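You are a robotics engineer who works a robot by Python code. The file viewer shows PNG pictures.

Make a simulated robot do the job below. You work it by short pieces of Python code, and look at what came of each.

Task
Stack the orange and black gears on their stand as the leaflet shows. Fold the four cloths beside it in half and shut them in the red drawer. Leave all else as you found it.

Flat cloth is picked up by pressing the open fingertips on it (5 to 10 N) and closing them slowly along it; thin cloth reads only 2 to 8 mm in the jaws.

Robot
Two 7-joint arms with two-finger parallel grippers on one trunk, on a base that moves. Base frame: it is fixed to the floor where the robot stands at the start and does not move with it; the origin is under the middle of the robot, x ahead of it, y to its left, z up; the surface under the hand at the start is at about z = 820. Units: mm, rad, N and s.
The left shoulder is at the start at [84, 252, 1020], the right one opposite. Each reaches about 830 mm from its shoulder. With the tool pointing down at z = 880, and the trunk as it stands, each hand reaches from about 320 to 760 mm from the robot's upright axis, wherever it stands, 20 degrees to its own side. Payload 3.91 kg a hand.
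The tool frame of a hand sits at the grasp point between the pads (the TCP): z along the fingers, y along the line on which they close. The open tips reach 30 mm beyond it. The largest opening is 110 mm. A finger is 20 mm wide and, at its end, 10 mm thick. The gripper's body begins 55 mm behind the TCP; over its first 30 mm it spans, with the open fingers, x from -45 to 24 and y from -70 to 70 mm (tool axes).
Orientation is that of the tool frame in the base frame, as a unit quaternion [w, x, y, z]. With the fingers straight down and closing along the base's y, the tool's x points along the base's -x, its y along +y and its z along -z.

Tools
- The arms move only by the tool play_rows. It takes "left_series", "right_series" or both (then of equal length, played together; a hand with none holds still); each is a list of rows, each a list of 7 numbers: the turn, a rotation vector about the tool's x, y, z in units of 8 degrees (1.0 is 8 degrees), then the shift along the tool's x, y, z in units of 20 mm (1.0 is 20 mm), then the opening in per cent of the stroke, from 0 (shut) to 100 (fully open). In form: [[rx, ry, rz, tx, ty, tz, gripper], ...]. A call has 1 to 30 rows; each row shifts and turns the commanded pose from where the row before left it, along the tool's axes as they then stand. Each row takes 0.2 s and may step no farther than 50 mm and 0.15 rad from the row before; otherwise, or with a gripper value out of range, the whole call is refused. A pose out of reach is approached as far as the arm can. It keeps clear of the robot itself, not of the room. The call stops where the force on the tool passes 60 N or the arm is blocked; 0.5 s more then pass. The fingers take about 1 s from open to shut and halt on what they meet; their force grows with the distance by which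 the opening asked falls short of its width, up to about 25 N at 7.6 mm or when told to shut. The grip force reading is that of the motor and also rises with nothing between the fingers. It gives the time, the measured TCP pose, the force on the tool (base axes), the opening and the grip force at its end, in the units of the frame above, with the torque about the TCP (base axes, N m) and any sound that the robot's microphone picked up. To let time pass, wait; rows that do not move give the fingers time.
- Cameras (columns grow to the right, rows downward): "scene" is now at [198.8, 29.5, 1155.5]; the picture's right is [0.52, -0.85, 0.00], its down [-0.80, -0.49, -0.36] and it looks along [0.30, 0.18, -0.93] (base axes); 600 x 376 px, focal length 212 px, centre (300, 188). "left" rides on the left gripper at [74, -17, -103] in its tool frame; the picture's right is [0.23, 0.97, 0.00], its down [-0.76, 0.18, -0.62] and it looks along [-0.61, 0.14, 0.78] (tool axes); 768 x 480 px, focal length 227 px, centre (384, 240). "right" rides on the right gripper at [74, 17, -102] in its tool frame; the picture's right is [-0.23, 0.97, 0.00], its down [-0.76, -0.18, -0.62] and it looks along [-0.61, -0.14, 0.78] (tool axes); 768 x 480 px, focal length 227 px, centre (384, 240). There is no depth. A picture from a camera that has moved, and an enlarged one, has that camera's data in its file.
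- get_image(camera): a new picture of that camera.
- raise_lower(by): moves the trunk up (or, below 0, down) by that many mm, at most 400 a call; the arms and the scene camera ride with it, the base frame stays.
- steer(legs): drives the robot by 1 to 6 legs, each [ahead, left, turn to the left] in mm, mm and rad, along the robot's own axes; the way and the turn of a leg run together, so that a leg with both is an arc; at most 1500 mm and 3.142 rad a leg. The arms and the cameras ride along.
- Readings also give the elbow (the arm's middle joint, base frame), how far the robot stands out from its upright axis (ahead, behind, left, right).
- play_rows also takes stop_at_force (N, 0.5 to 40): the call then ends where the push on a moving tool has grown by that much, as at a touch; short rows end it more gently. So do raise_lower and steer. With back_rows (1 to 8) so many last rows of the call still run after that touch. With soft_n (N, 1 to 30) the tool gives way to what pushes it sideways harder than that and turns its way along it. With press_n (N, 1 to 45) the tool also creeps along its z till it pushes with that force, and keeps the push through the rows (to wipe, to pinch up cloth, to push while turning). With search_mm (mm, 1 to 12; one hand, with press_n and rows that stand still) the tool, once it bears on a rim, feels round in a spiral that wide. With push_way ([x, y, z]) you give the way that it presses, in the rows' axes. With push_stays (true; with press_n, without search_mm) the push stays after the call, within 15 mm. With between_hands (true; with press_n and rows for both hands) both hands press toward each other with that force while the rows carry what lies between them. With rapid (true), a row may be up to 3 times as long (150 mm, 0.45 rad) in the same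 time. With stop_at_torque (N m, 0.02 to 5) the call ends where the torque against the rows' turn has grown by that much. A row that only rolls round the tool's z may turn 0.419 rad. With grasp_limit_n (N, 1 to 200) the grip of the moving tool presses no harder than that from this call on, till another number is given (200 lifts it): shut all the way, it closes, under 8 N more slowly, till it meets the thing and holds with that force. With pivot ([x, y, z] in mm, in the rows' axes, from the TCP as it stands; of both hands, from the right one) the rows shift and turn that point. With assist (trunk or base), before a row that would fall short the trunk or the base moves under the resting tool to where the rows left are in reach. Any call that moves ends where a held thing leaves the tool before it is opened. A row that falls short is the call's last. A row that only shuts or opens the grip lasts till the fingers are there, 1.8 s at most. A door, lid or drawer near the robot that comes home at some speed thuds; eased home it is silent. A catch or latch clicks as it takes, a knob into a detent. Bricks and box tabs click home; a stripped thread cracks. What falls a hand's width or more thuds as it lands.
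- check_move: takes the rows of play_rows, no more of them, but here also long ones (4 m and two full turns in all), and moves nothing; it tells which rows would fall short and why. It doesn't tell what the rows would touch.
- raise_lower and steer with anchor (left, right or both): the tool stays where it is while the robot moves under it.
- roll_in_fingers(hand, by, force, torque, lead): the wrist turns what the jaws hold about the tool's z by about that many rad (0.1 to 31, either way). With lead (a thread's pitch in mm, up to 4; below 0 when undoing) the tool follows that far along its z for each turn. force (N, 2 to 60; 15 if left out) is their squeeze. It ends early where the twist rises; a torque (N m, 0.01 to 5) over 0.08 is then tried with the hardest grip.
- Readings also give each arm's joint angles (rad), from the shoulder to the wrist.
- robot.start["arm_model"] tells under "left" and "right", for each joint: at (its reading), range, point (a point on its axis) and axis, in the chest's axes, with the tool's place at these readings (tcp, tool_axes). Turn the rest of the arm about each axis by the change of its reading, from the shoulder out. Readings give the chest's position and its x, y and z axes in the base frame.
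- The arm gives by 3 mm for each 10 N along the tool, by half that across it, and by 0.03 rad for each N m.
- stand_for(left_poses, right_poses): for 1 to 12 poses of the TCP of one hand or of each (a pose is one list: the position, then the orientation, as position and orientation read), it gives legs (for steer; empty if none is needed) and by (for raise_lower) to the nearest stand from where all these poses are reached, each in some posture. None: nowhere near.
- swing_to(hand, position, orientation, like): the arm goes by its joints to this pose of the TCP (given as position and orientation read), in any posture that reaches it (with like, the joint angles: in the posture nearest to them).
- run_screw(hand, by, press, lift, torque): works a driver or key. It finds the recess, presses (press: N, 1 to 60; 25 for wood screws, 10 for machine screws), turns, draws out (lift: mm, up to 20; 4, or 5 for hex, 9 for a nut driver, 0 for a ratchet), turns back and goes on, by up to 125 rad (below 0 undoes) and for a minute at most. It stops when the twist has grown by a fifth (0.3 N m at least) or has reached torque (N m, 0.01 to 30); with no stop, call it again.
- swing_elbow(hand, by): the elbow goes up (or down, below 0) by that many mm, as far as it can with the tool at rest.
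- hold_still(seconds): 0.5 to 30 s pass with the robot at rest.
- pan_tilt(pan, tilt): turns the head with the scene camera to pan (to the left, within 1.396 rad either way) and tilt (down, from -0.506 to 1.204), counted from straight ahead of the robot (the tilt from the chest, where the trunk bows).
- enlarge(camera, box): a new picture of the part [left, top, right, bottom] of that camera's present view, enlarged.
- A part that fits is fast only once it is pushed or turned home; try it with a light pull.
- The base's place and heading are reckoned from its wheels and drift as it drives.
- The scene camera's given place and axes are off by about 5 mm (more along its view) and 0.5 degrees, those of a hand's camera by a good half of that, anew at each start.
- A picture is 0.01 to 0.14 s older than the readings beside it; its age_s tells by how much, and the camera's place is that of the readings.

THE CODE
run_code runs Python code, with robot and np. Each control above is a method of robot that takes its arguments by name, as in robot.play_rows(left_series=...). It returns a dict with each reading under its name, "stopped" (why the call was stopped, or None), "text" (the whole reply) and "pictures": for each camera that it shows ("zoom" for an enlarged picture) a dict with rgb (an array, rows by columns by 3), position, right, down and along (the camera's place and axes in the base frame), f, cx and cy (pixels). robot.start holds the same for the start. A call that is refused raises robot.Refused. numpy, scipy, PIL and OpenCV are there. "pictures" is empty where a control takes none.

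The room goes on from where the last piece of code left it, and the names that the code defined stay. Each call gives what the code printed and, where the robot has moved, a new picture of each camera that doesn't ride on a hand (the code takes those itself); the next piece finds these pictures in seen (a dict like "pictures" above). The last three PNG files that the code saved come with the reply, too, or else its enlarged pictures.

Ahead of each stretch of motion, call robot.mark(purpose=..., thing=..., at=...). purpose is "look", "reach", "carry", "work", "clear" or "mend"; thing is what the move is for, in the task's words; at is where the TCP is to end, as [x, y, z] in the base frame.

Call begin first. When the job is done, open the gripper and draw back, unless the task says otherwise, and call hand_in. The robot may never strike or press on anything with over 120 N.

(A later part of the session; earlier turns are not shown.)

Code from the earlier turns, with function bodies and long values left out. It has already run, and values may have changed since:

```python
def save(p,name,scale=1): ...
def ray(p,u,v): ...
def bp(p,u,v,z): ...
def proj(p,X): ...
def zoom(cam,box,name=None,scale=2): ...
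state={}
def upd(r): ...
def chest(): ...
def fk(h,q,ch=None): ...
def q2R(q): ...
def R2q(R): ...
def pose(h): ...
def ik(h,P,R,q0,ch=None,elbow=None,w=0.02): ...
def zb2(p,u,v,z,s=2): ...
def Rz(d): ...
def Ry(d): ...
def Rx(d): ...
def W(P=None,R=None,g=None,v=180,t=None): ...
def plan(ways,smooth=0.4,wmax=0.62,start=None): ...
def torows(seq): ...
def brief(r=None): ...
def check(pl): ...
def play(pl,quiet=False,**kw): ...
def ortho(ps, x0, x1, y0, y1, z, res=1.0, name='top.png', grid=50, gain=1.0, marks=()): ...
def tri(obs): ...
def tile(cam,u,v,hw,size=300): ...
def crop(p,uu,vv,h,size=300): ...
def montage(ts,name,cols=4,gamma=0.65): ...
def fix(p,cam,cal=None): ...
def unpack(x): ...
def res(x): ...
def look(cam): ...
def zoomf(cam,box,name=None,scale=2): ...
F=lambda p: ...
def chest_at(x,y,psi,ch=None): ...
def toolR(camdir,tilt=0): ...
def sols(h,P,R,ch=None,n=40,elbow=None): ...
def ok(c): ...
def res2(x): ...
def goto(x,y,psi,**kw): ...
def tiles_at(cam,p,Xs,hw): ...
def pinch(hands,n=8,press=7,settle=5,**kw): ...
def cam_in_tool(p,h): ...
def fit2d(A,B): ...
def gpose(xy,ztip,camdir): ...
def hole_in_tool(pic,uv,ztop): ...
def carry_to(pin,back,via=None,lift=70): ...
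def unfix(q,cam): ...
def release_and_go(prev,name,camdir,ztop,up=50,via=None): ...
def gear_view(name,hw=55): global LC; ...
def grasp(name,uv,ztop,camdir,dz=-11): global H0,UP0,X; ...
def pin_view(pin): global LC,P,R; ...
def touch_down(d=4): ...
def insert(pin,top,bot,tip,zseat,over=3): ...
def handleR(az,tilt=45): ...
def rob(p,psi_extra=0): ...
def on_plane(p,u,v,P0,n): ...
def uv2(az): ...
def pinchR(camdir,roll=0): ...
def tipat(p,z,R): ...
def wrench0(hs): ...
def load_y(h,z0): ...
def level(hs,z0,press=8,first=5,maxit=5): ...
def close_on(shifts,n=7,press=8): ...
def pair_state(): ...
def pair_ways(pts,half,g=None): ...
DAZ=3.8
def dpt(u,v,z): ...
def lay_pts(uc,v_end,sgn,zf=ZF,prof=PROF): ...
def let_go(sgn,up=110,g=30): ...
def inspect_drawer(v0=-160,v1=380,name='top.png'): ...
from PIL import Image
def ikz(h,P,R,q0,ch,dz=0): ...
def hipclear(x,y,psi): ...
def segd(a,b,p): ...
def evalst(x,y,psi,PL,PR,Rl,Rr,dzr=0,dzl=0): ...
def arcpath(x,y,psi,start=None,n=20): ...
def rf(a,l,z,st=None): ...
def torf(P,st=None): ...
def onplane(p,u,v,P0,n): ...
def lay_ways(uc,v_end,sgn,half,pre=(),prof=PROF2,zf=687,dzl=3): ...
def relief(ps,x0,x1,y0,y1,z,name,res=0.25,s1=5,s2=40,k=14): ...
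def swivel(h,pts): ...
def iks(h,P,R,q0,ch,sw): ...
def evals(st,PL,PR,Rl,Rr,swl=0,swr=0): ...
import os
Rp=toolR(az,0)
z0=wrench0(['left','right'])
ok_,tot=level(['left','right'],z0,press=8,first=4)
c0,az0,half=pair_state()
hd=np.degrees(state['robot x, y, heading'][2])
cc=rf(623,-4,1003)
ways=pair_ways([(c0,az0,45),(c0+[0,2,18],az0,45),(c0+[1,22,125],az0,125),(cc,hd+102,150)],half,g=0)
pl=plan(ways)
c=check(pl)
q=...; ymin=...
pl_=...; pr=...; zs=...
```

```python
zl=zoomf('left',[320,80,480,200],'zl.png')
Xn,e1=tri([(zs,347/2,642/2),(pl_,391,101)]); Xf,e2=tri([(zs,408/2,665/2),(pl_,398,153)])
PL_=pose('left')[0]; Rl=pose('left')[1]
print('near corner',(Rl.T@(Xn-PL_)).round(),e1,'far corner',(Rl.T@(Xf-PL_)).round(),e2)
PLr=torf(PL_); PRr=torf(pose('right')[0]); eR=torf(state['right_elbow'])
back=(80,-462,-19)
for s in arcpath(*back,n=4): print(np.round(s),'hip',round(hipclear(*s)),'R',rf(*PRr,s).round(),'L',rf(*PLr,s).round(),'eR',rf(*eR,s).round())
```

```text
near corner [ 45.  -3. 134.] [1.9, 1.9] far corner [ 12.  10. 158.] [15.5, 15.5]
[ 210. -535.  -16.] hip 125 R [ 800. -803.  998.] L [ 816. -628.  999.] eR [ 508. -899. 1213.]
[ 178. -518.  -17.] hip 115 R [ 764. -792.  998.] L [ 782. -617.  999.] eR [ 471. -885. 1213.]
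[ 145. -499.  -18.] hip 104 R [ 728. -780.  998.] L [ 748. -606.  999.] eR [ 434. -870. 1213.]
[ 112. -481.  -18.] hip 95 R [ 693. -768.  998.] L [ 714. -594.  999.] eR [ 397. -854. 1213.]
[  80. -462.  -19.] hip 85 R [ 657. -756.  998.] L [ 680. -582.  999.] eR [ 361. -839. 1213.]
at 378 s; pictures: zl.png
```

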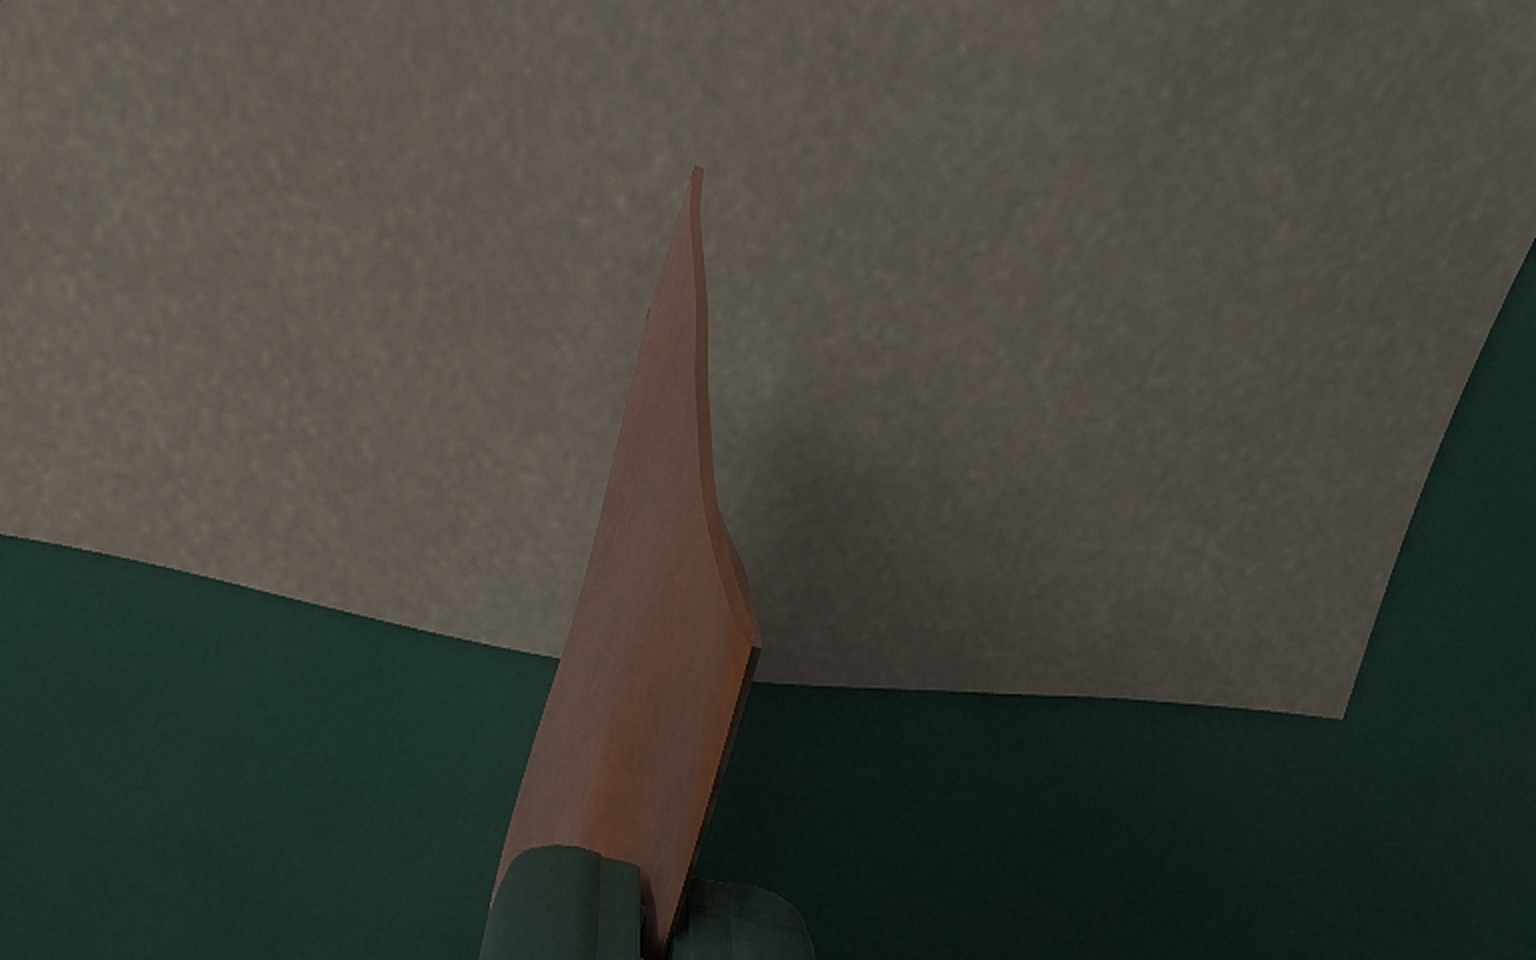

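```python
Xf,e2=tri([(zs,408/2,665/2),(zl,648/2,315/2)]); print('far corner',(Rl.T@(Xf-PL_)).round(),e2)
r=goto(*back)
hd=np.degrees(state['robot x, y, heading'][2]); c1,az1,half=pair_state()
cc=rf(528,-8,1135); print(cc)
pl=plan(pair_ways([(cc,hd+94,170)],half,g=0)); c=check(pl)
q,e,pts=iks('right',pl['right'][-1][0],pl['right'][-1][1],state['right_joint angles'],chest(),28); print('elbow',pts[3].round(),e)
if ok(c) and pts[3][1]>-915 and not r['stopped']:
    r=play(pl)
    PLr=torf(pose('left')[0]); PRr=torf(pose('right')[0]); eR=torf(state['right_elbow'])
    for s in arcpath(146,-440,92,n=8): print(np.round(s),'hip',round(hipclear(*s)),'R',rf(*PRr,s).round(),'L',rf(*PLr,s).round(),'eR',rf(*eR,s).round(),'rearR',rf(-300,-175,0,s).round())
```

```text
far corner [ 26.  -4. 155.] [1.7, 1.7]
left [ 679.9 -582.4  998.4] F [ 0.3 -0.1 -0.2] open 2.2 gf 25.0 elb [ 551.8 -301.9 1172. ] q [2.25, 0.26, -1.65, 1.16, 1.75, -1.61, -0.46]
right [ 656.5 -756.4  997.5] F [ 0.1  0.  -0.6] open 2.2 gf 24.4 elb [ 359.1 -838.1 1213.1] q [2.41, 0.11, -2.07, 0.92, -1.02, 1.44, -1.09]
base [80.7, -457.7, -0.338] chest [128.0, -479.9, 1125.4] t 380.4 stopped None
[700.0, 300.0, 380.0, 340.0]
[ 576.2 -640.3 1135. ]
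8 rows; every row is in reach
elbow [ 288. -882. 1303.] 1.9528232934328693e-05
left [ 598.1 -555.7 1135.5] F [-0.1 -0.3  0. ] open 2.2 gf 24.8 elb [ 537.1 -264.8 1241. ] q [2.46, 0.35, -1.5, 1.42, 1.91, -1.82, -0.38]
right [ 551.8 -724.6 1134.7] F [-0.1 -0.2 -1. ] open 2.2 gf 24.7 elb [ 287.1 -880.9 1305.1] q [2.72, 0.3, -1.94, 1.37, -0.94, 1.58, -0.69]
base [80.5, -457.6, -0.338] chest [127.4, -479.7, 1125.5] t 383.5 stopped None
  > left joints allow a turn about the tool's z of: [2.618, -3.665]
  > right joints allow a turn about the tool's z of: [3.84, -2.443]
[  80. -458.  -19.] hip 80 R [ 552. -725. 1135.] L [ 598. -556. 1135.] eR [ 287. -881. 1305.] rearR [-261. -523.    0.]
[  89. -463.   -5.] hip 113 R [ 610. -609. 1135.] L [ 615. -434. 1135.] eR [ 391. -824. 1305.] rearR [-226. -609.    0.]
[  98. -466.    8.] hip 126 R [ 640. -482. 1135.] L [ 602. -311. 1135.] eR [ 479. -744. 1305.] rearR [-173. -684.    0.]
[ 108. -467.   22.] hip 129 R [ 637. -353. 1135.] L [ 559. -196. 1135.] eR [ 544. -646. 1305.] rearR [-103. -744.    0.]
[ 118. -466.   36.] hip 140 R [ 604. -227. 1135.] L [ 491.  -94. 1135.] eR [ 584. -534. 1305.] rearR [ -20. -785.    0.]
[ 127. -462.   50.] hip 160 R [ 542. -114. 1135.] L [ 399.  -11. 1135.] eR [ 596. -416. 1305.] rearR [  70. -805.    0.]
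[ 135. -457.   64.] hip 188 R [ 454.  -18. 1135.] L [ 291.   47. 1135.] eR [ 579. -299. 1305.] rearR [ 162. -803.    0.]
[ 142. -449.   78.] hip 221 R [ 345.   53. 1135.] L [ 172.   77. 1135.] eR [ 535. -189. 1305.] rearR [ 251. -779.    0.]
[ 146. -440.   92.] hip 246 R [ 223.   96. 1135.] L [  49.   78. 1135.] eR [ 465.  -93. 1305.] rearR [ 331. -734.    0.]
at 384 s; pictures: scene
```

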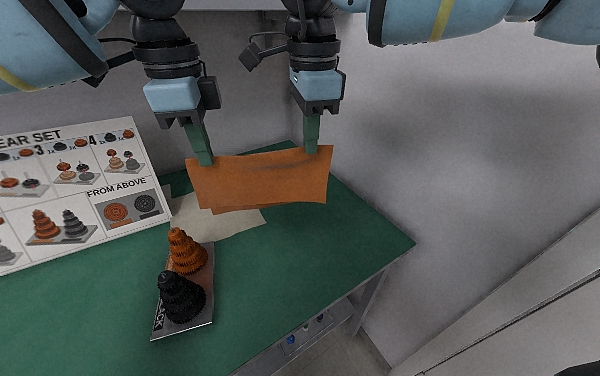

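```python
r=goto(150,-478,91.5)
inspect_drawer()
```

```text
left [  54.1   34.7 1135.4] F [ 0.6 -0.1  0.5] open 2.2 gf 25.6 elb [-196.1 -125.  1240. ] q [2.46, 0.35, -1.5, 1.42, 1.91, -1.82, -0.38]
right [ 228.9   50.7 1134.8] F [ 0.5 -0.1 -0.5] open 2.2 gf 24.6 elb [ 468. -142. 1305.] q [2.72, 0.3, -1.94, 1.37, -0.94, 1.58, -0.69]
base [151.9, -479.5, 1.593] chest [149.1, -432.8, 1125.6] t 389.1 stopped None
[590.0, 300.0, 410.0, 400.0]
at 390 s; pictures: scene, z1.png, top.png
```

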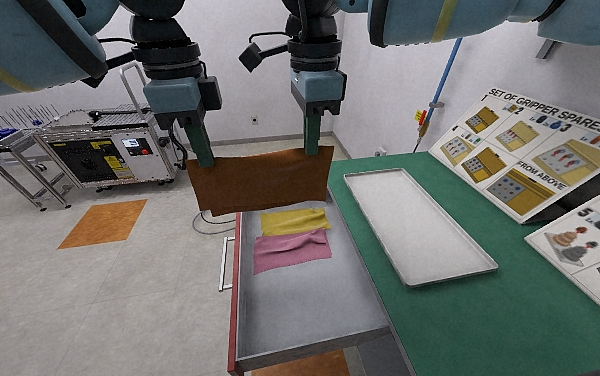

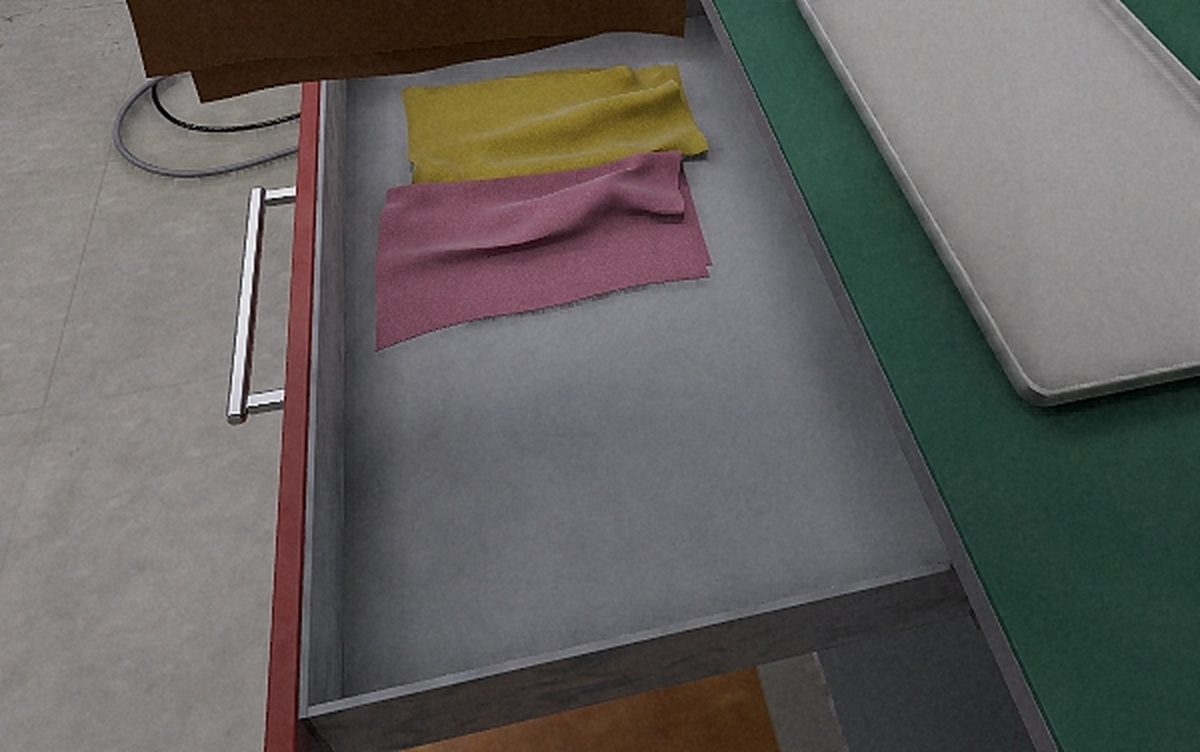

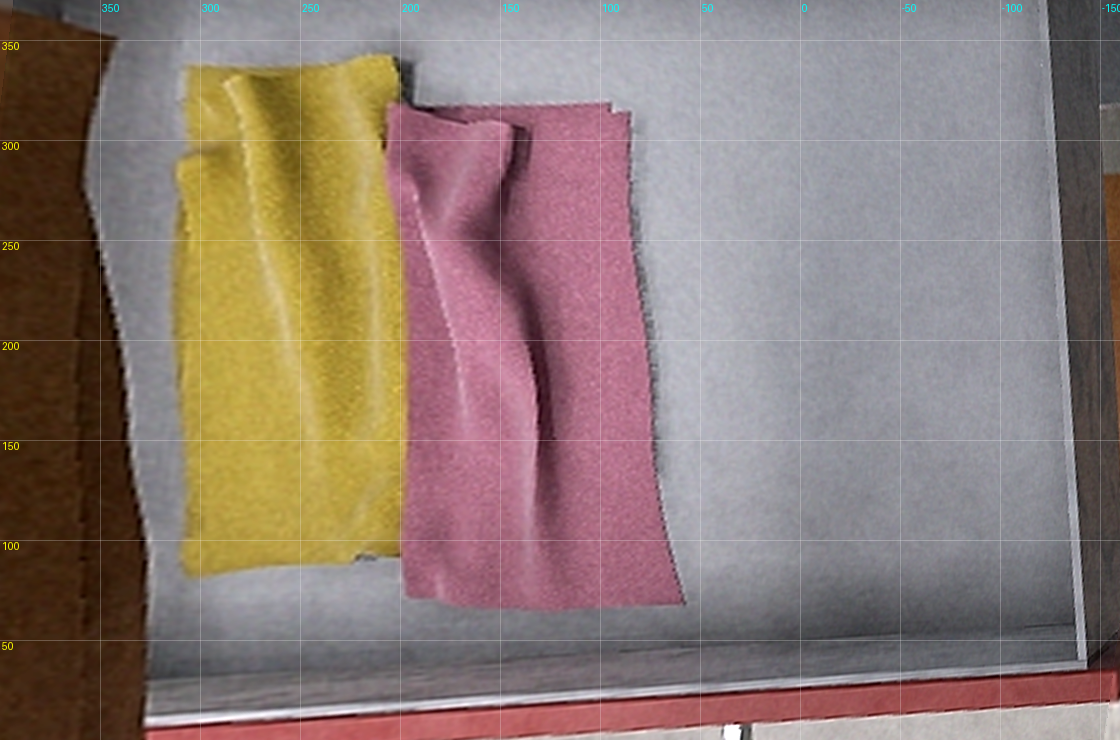

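```python
PROF3=((142,-124),(124,-118),(100,-108),(76,-82),(46,-42),(22,-12),(13,0))
c1,az1,half=pair_state(); print(c1,az1,half)
robot.mark(purpose='carry',thing='orange cloth',at=[float(x) for x in dpt(205+half,76,730)])
ways=lay_ways(205,76,+1,half,pre=[(dpt(200,-45,965),DAZ+180,190)],prof=PROF3,zf=686,dzl=4)
for h in ways: ways[h][1]['v']=130; ways[h][2]['v']=80; ways[h][3]['v']=80
pl=plan(ways); c=check(pl)
if ok(c):
    r=play(pl)
    inspect_drawer(-160,250)
    pr=look('right'); pl_=look('left')
    Image.fromarray(np.hstack([pl_['rgb'],pr['rgb']])).save('m.png')
```

```text
[ 141.5   42.7 1135.1] -174.7701084727913 87.76536902446205
21 rows; every row is in reach
left [111.8  83.6 732.6] F [ 0.3 -0.1  0.1] open 2.2 gf 25.1 elb [-111.9  -97.9 1032. ] q [1.83, 0.09, -1.83, 1.06, 1.5, -1.22, -0.51]
right [286.2  95.7 728.8] F [ 0.2 -0.1 -0.3] open 2.2 gf 24.7 elb [ 476.2  -85.1 1083.2] q [2.01, 0.33, -2.15, 1.25, -1.42, 0.99, -0.72]
base [151.8, -479.5, 1.593] chest [148.9, -432.6, 1126.2] t 394.7 stopped None
  > left joints allow a turn about the tool's z of: [2.443, -3.491]
  > right joints allow a turn about the tool's z of: [3.84, -2.269]
at 395 s; pictures: scene, z1.png, top.png, m.png
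```

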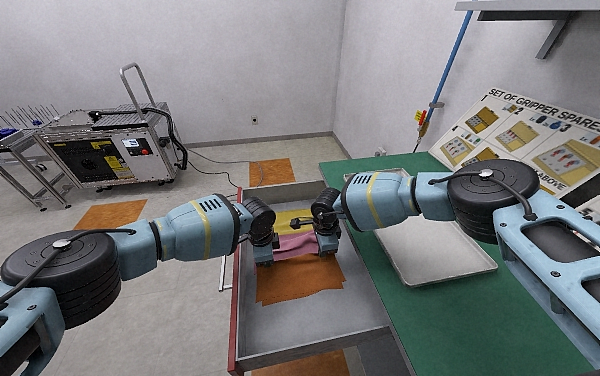

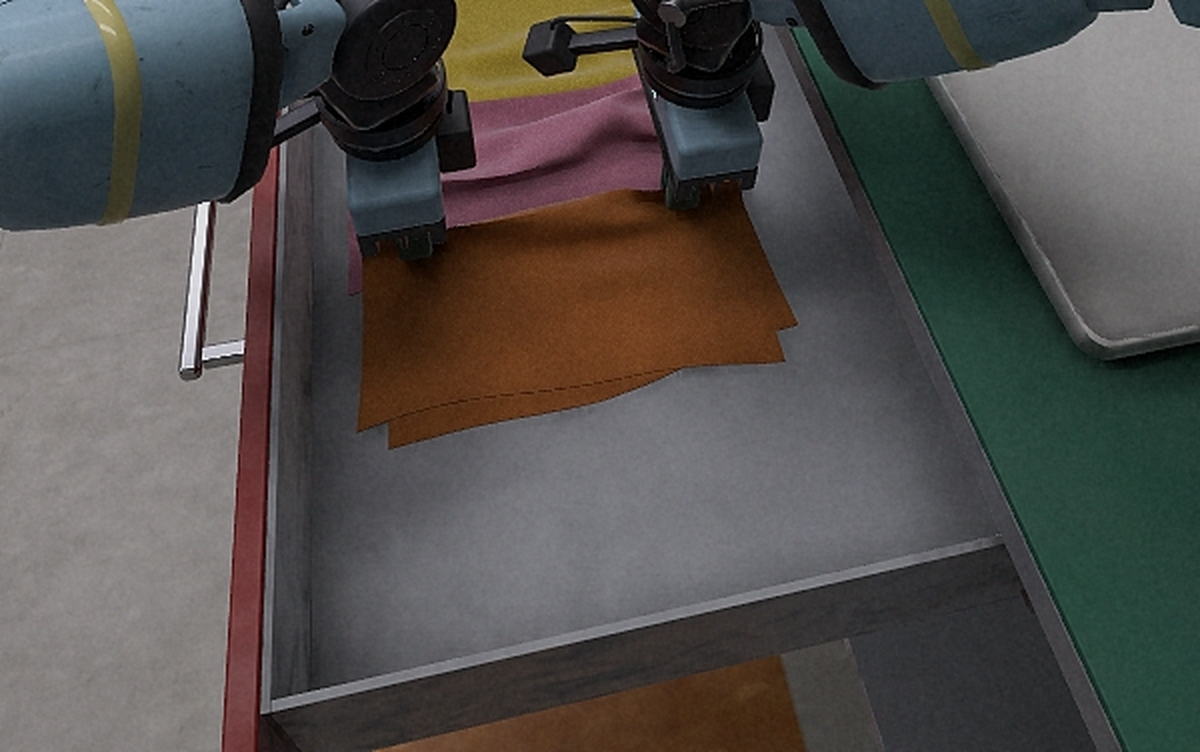

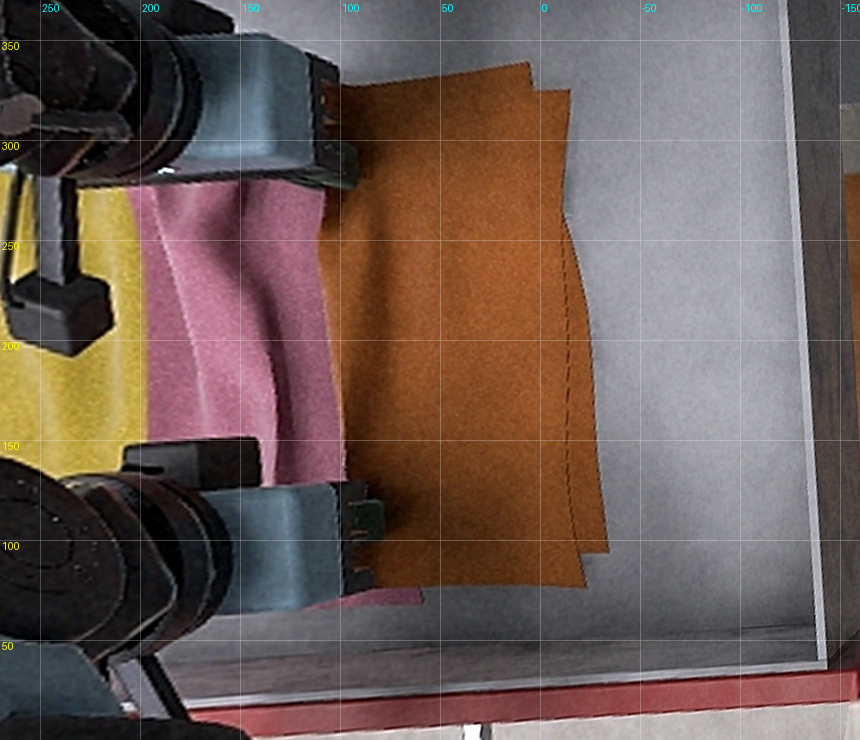

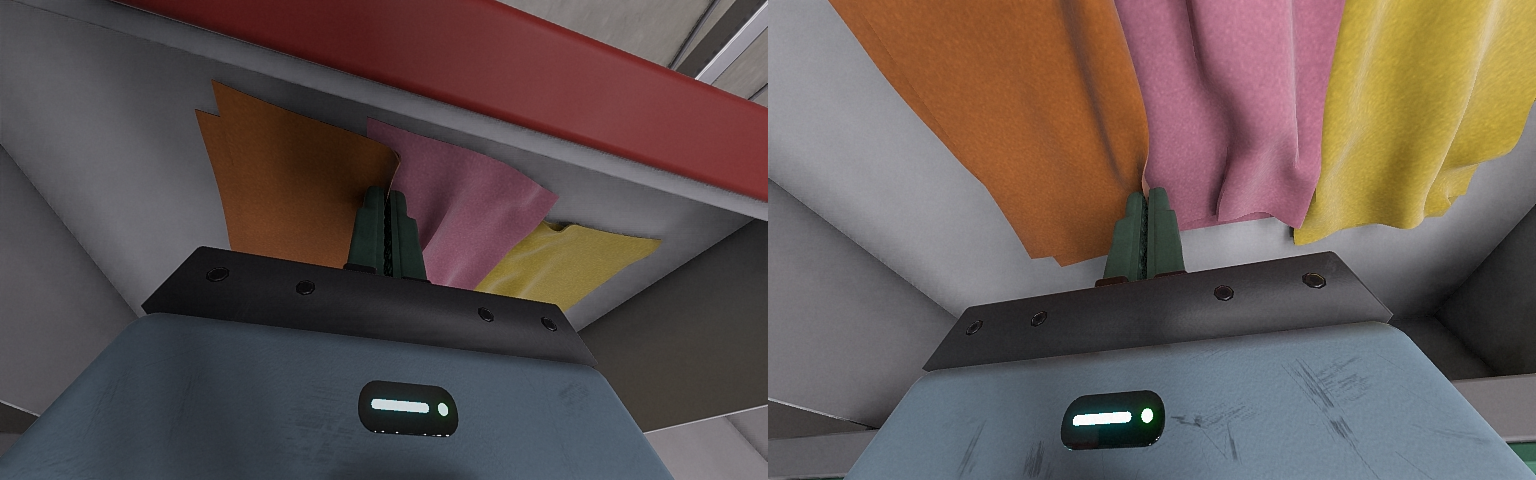

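```python
robot.mark(purpose='clear',thing='orange cloth',at=[285,120,850])
r=let_go(+1,up=125)
inspect_drawer()
pr=look('right'); pl_=look('left')
Image.fromarray(np.hstack([pl_['rgb'],pr['rgb']])).save('m.png')
```

```text
left [110.1 111.8 858.6] F [ 0.2 -0.1  0.6] open 40.9 gf 0.1 elb [-120.2  -88.  1098. ] q [2.03, 0.12, -1.74, 1.09, 1.61, -1.41, -0.55]
right [284.1 123.7 854. ] F [ 0.7 -0.1 -0.7] open 41.2 gf 0.0 elb [ 483.8  -87.1 1149.9] q [2.22, 0.35, -2.07, 1.28, -1.29, 1.19, -0.78]
base [151.9, -479.5, 1.593] chest [149.1, -432.5, 1126.4] t 397.0 stopped None
  > left joints allow a turn about the tool's z of: [2.443, -3.491]
  > right joints allow a turn about the tool's z of: [3.84, -2.094]
at 397 s; pictures: scene, z1.png, top.png, m.png
```

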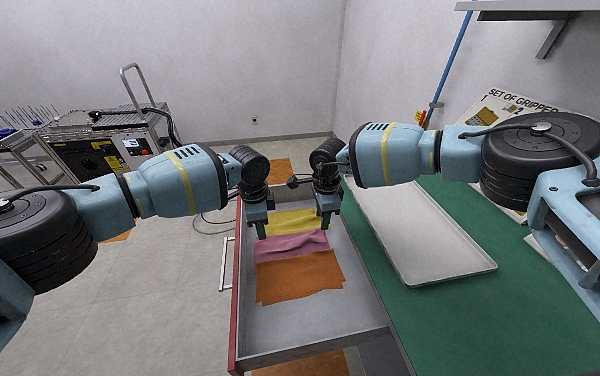

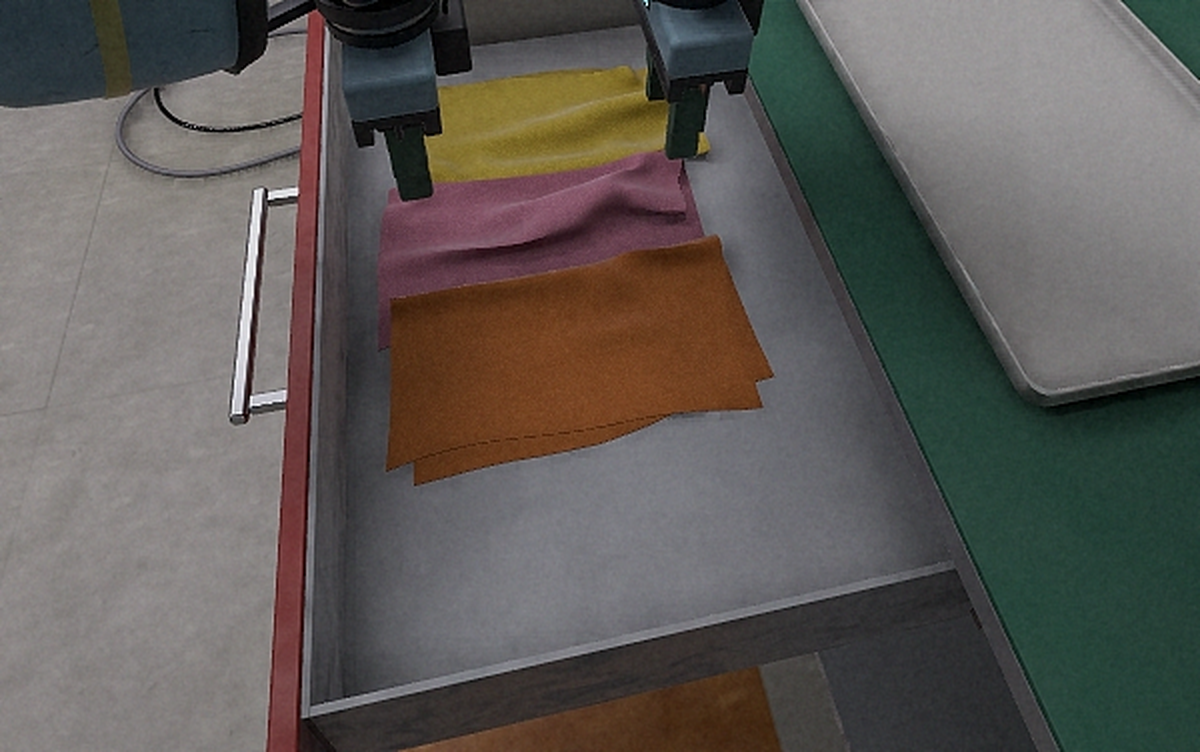

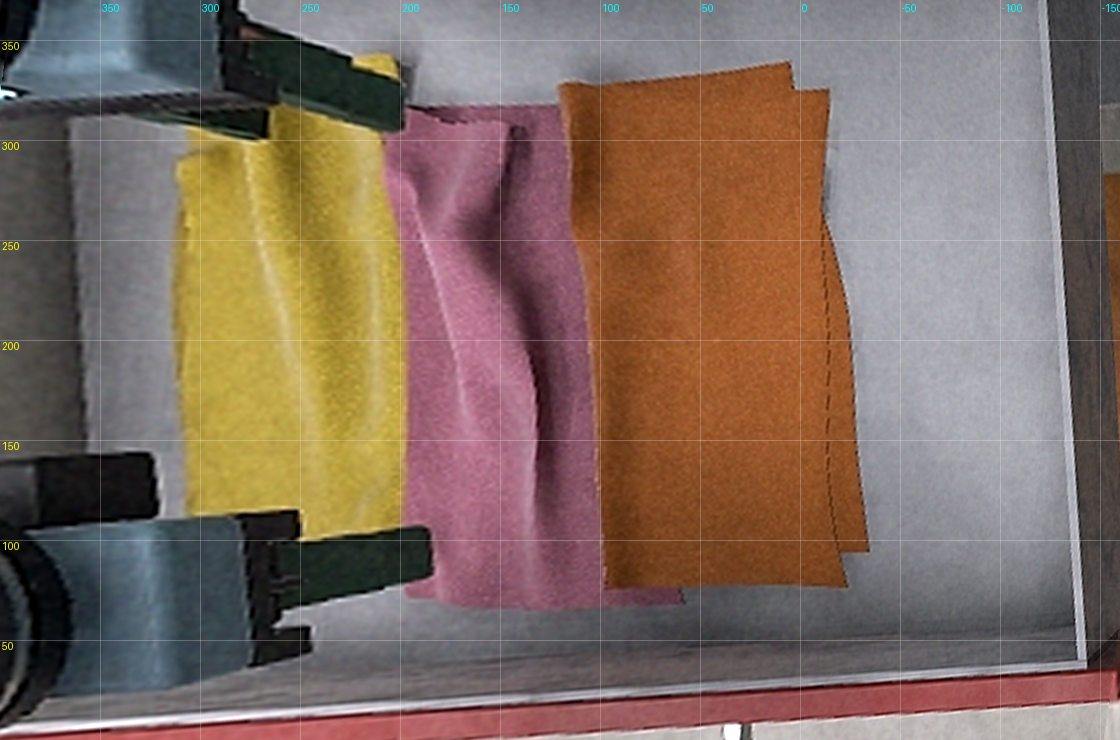

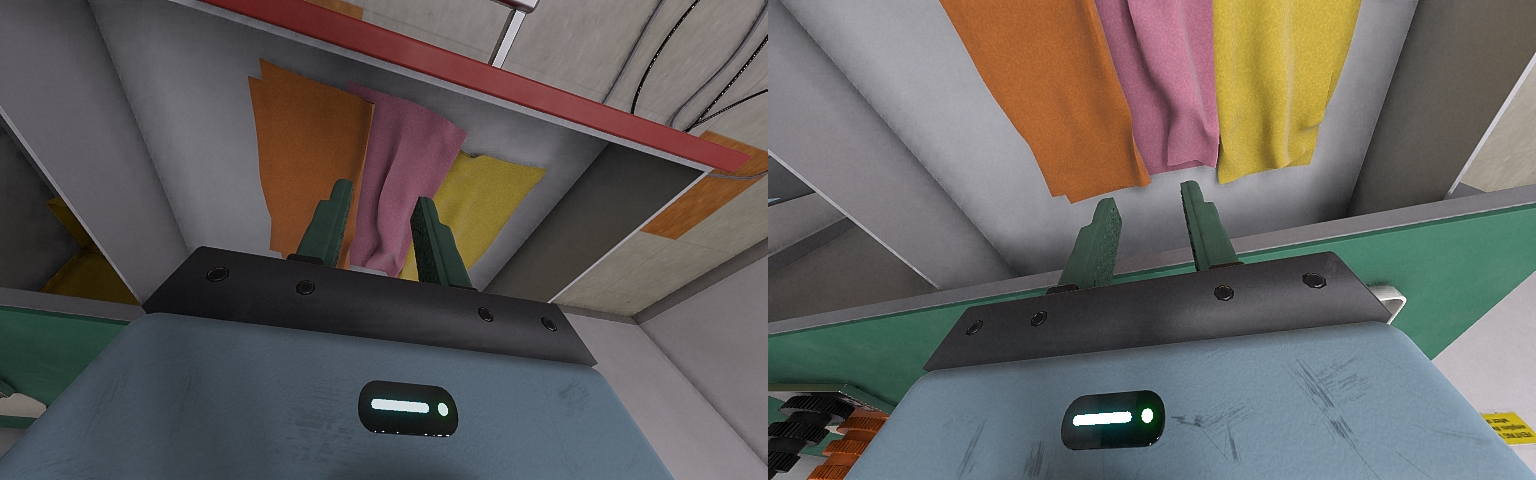

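```python
qL=np.array(state['left_joint angles']); qR=np.array(state['right_joint angles'])
print('swivel',[round(swivel(h,fk(h,state[h+'_joint angles'])[2])) for h in('left','right')])
fin=(168,-492,-3); Rp=toolR(92,0)
evals(fin,(809,-441,850),(814,-626,848),Rp,Rp,8,28)
evals(fin,(690,-535,1030),(695,-720,1030),Rp,Rp,8,28)
evals(fin,rf(455,30,1135,fin),rf(460,-150,1135,fin),Rp,Rp,8,28)
hd=np.degrees(state['robot x, y, heading'][2]); Rh=toolR(hd+95,0)
PLr,PRr=(515,85,1018),(530,-97,1018)
_,_,pr_=iks('right',rf(*PRr),Rh,qR,chest(),28); eR=torf(pr_[3]); print(eR)
for s in arcpath(*fin,n=8): print(np.round(s),'hip',round(hipclear(*s)),'R',rf(*PRr,s).round(),'L',rf(*PLr,s).round(),'eR',rf(*eR,s).round(),'rearR',rf(-300,-175,0,s).round())
```

```text
swivel [7, 26]
(168, -492, -3): hip 141 knee x 359
   left err 0.0 d 603 sw 8 elb [ 579. -242. 1092.] pin 155 q [2.01, 0.14, -1.74, 0.9, 1.64, -1.39, -0.72]
   right err 0.0 d 611 sw 28 elb [ 553. -768. 1122.] pin 261 q [2.13, 0.09, -2.08, 0.82, -1.17, 1.26, -1.01]
(168, -492, -3): hip 141 knee x 359
   left err 0.0 d 542 sw 8 elb [ 570. -252. 1195.] pin 251 q [2.31, 0.11, -1.6, 1.32, 1.8, -1.63, -0.27]
   right err 0.0 d 487 sw 28 elb [ 463. -918. 1268.] pin 382 q [2.66, 0.57, -2.13, 1.61, -1.08, 1.37, -0.81]
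(168, -492, -3): hip 141 knee x 359
   left err 0.0 d 496 sw 8 elb [ 547. -196. 1254.] pin 337 q [2.49, 0.28, -1.48, 1.57, 1.98, -1.77, -0.13]
   right err 0.0 d 458 sw 28 elb [ 427. -907. 1323.] pin 426 q [2.87, 0.55, -2.0, 1.75, -0.91, 1.52, -0.63]
[ 352.3 -344.1 1259. ]
[ 152. -480.   91.] hip 284 R [ 237.   53. 1018.] L [  55.   33. 1018.] eR [ 488. -120. 1259.] rearR [ 334. -776.    0.]
[ 155. -479.   79.] hip 253 R [ 347.   24. 1018.] L [ 165.   43. 1018.] eR [ 557. -196. 1259.] rearR [ 272. -806.    0.]
[ 158. -480.   68.] hip 218 R [ 448.  -26. 1018.] L [ 274.   29. 1018.] eR [ 610. -284. 1259.] rearR [ 206. -824.    0.]
[ 160. -481.   56.] hip 190 R [ 538.  -96. 1018.] L [ 378.   -7. 1018.] eR [ 643. -382. 1259.] rearR [ 137. -827.    0.]
[ 163. -482.   44.] hip 170 R [ 611. -183. 1018.] L [ 473.  -63. 1018.] eR [ 655. -484. 1259.] rearR [  69. -817.    0.]
[ 165. -484.   32.] hip 157 R [ 664. -283. 1018.] L [ 554. -137. 1018.] eR [ 646. -586. 1259.] rearR [   5. -793.    0.]
[ 166. -487.   21.] hip 151 R [ 697. -391. 1018.] L [ 619. -226. 1018.] eR [ 617. -685. 1259.] rearR [ -53. -756.    0.]
[ 167. -489.    9.] hip 153 R [ 706. -504. 1018.] L [ 663. -327. 1018.] eR [ 568. -775. 1259.] rearR [-102. -708.    0.]
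[ 168. -492.   -3.] hip 141 R [ 692. -617. 1018.] L [ 687. -434. 1018.] eR [ 502. -854. 1259.] rearR [-141. -651.    0.]
at 397 s; pictures: none, as the robot has not moved
```

```python
robot.mark(purpose='reach',thing='beige cloth',at=[812,-626,848])
ways={'left':[W(rf(*PLr),Rh,34,v=200)],'right':[W(rf(*PRr),Rh,34,v=200)]}
pl=plan(ways); c=check(pl)
if ok(c):
    r=play(pl,quiet=True); eR=torf(state['right_elbow']); print(eR.round(),np.hypot(*eR[:2]))
    if np.hypot(*eR[:2])<505 and not r['stopped']:
        r=goto(166,-492,-2)
        S=look('scene'); save(S,'s.png',2)
        pr=look('right'); pl_=look('left')
        Image.fromarray(np.hstack([pl_['rgb'],pr['rgb']])).save('m.png')
        zs=zoomf('scene',[180,140,360,253],'z.png'); os.remove('z.png')
        ortho([S,zs],630,990,-700,-340,820.5,res=0.4,gain=1.4,name='top.png')
```

```text
7 rows; every row is in reach
[ 356. -349. 1247.] 498.4746733786984
left [ 684.8 -430.1 1017.4] F [-0.1  0.1  0.3] open 37.8 gf 0.1 elb [ 554. -152. 1185.] q [2.29, 0.41, -1.6, 1.6, 1.78, -1.62, -0.29]
right [ 694.5 -612.6 1017.9] F [-0.1  0.2 -1.1] open 38.4 gf 0.0 elb [ 512.  -859.1 1245.9] q [2.52, 0.38, -1.94, 1.55, -1.14, 1.41, -0.61]
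base [160.1, -500.0, -0.032] chest [214.9, -497.1, 1125.5] t 403.2 stopped None
[590.0, 300.0, 420.0, 420.0]
at 403 s; pictures: scene, s.png, m.png, top.png
```

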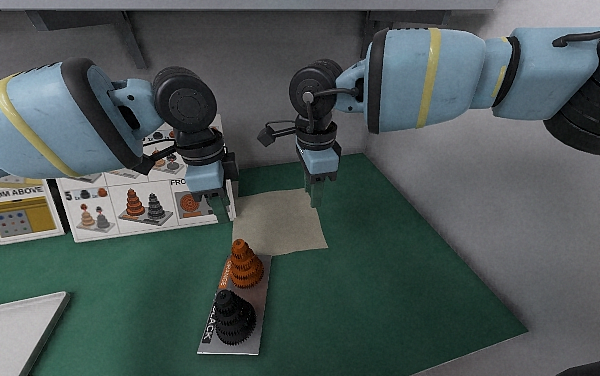

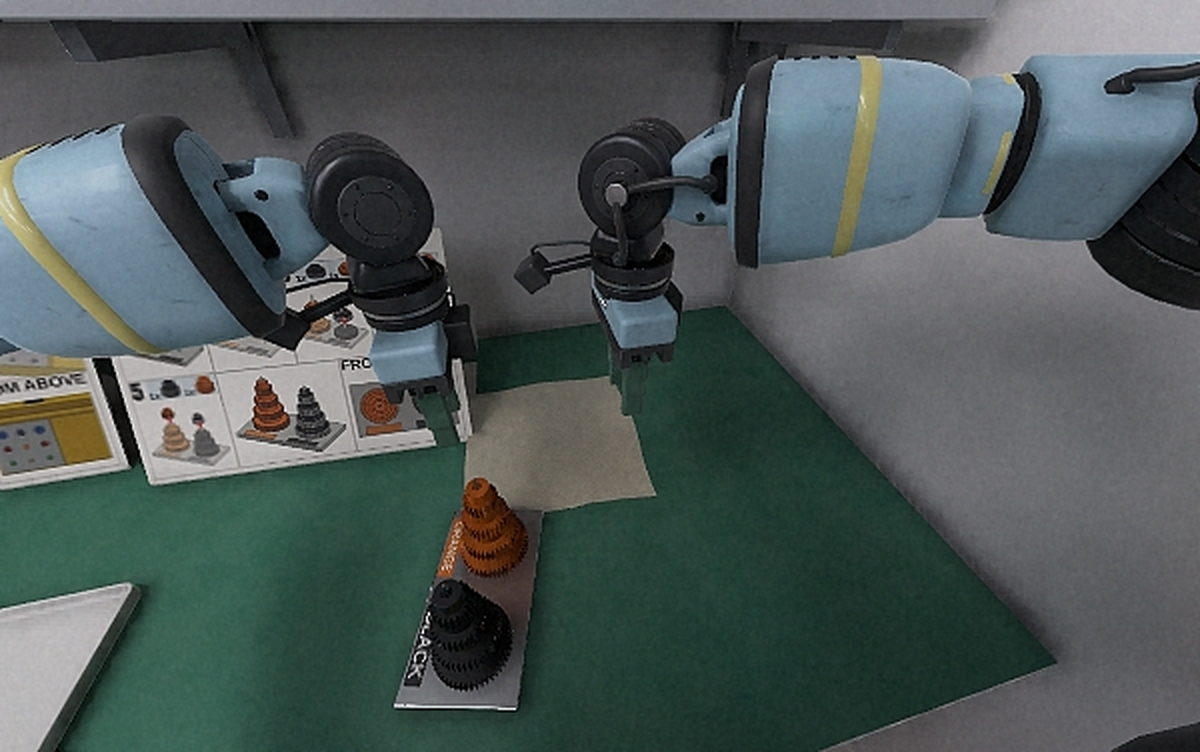

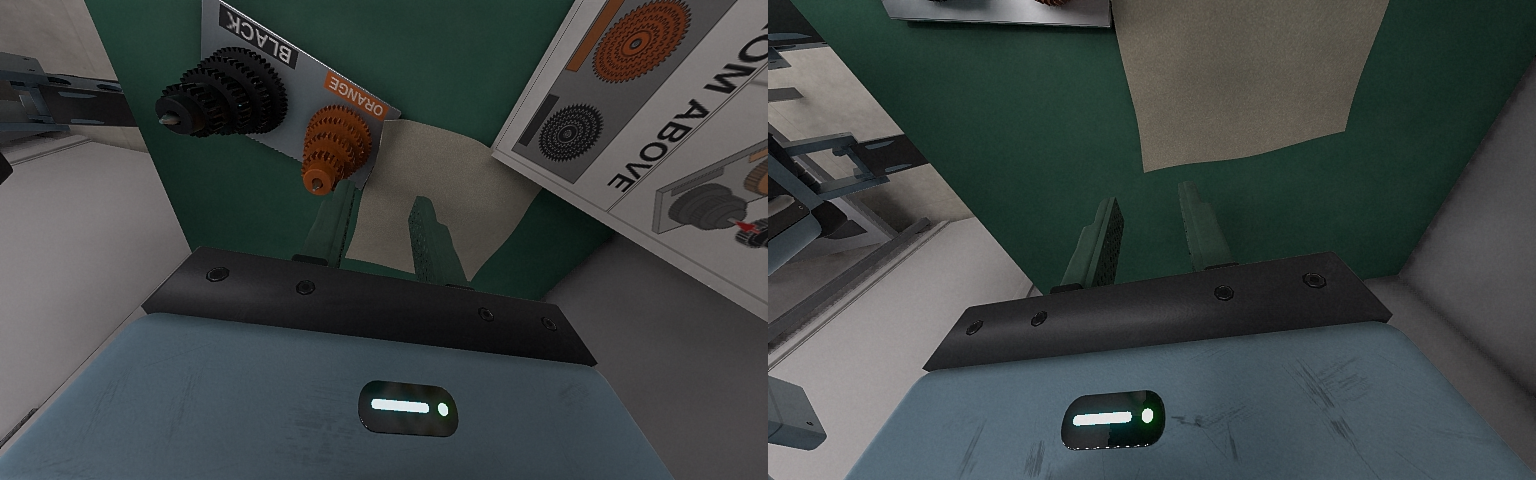

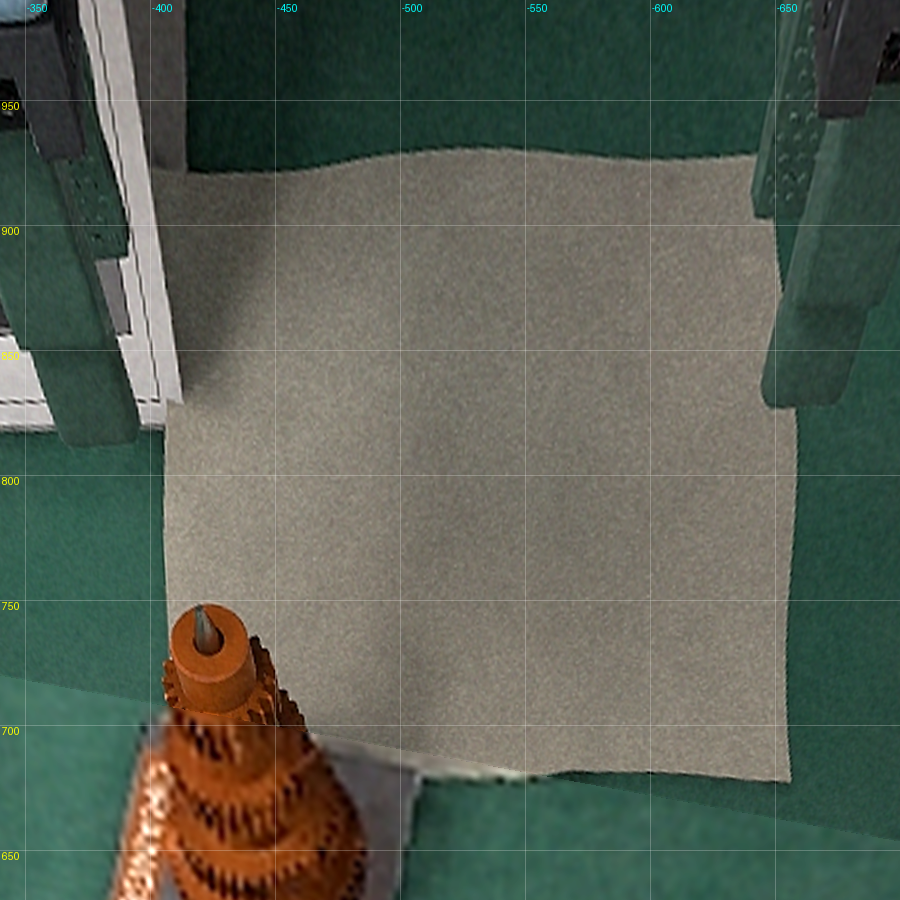

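```python
def bright(n_,k=1.6):
    im=np.array(Image.open(n_)).astype(float); Image.fromarray(np.clip(im*k,0,255).astype(np.uint8)).save(n_)
zl=zoomf('left',[360,80,560,205],'zl.png'); bright('zl.png')
zs2=zoomf('scene',[195,165,295,228],'zs.png'); bright('zs.png',1.8)
zs3=zoomf('scene',[150,100,290,188],'zs3.png'); bright('zs3.png',1.5)
```

```text
at 403 s; pictures: zl.png, zs.png, zs3.png
```

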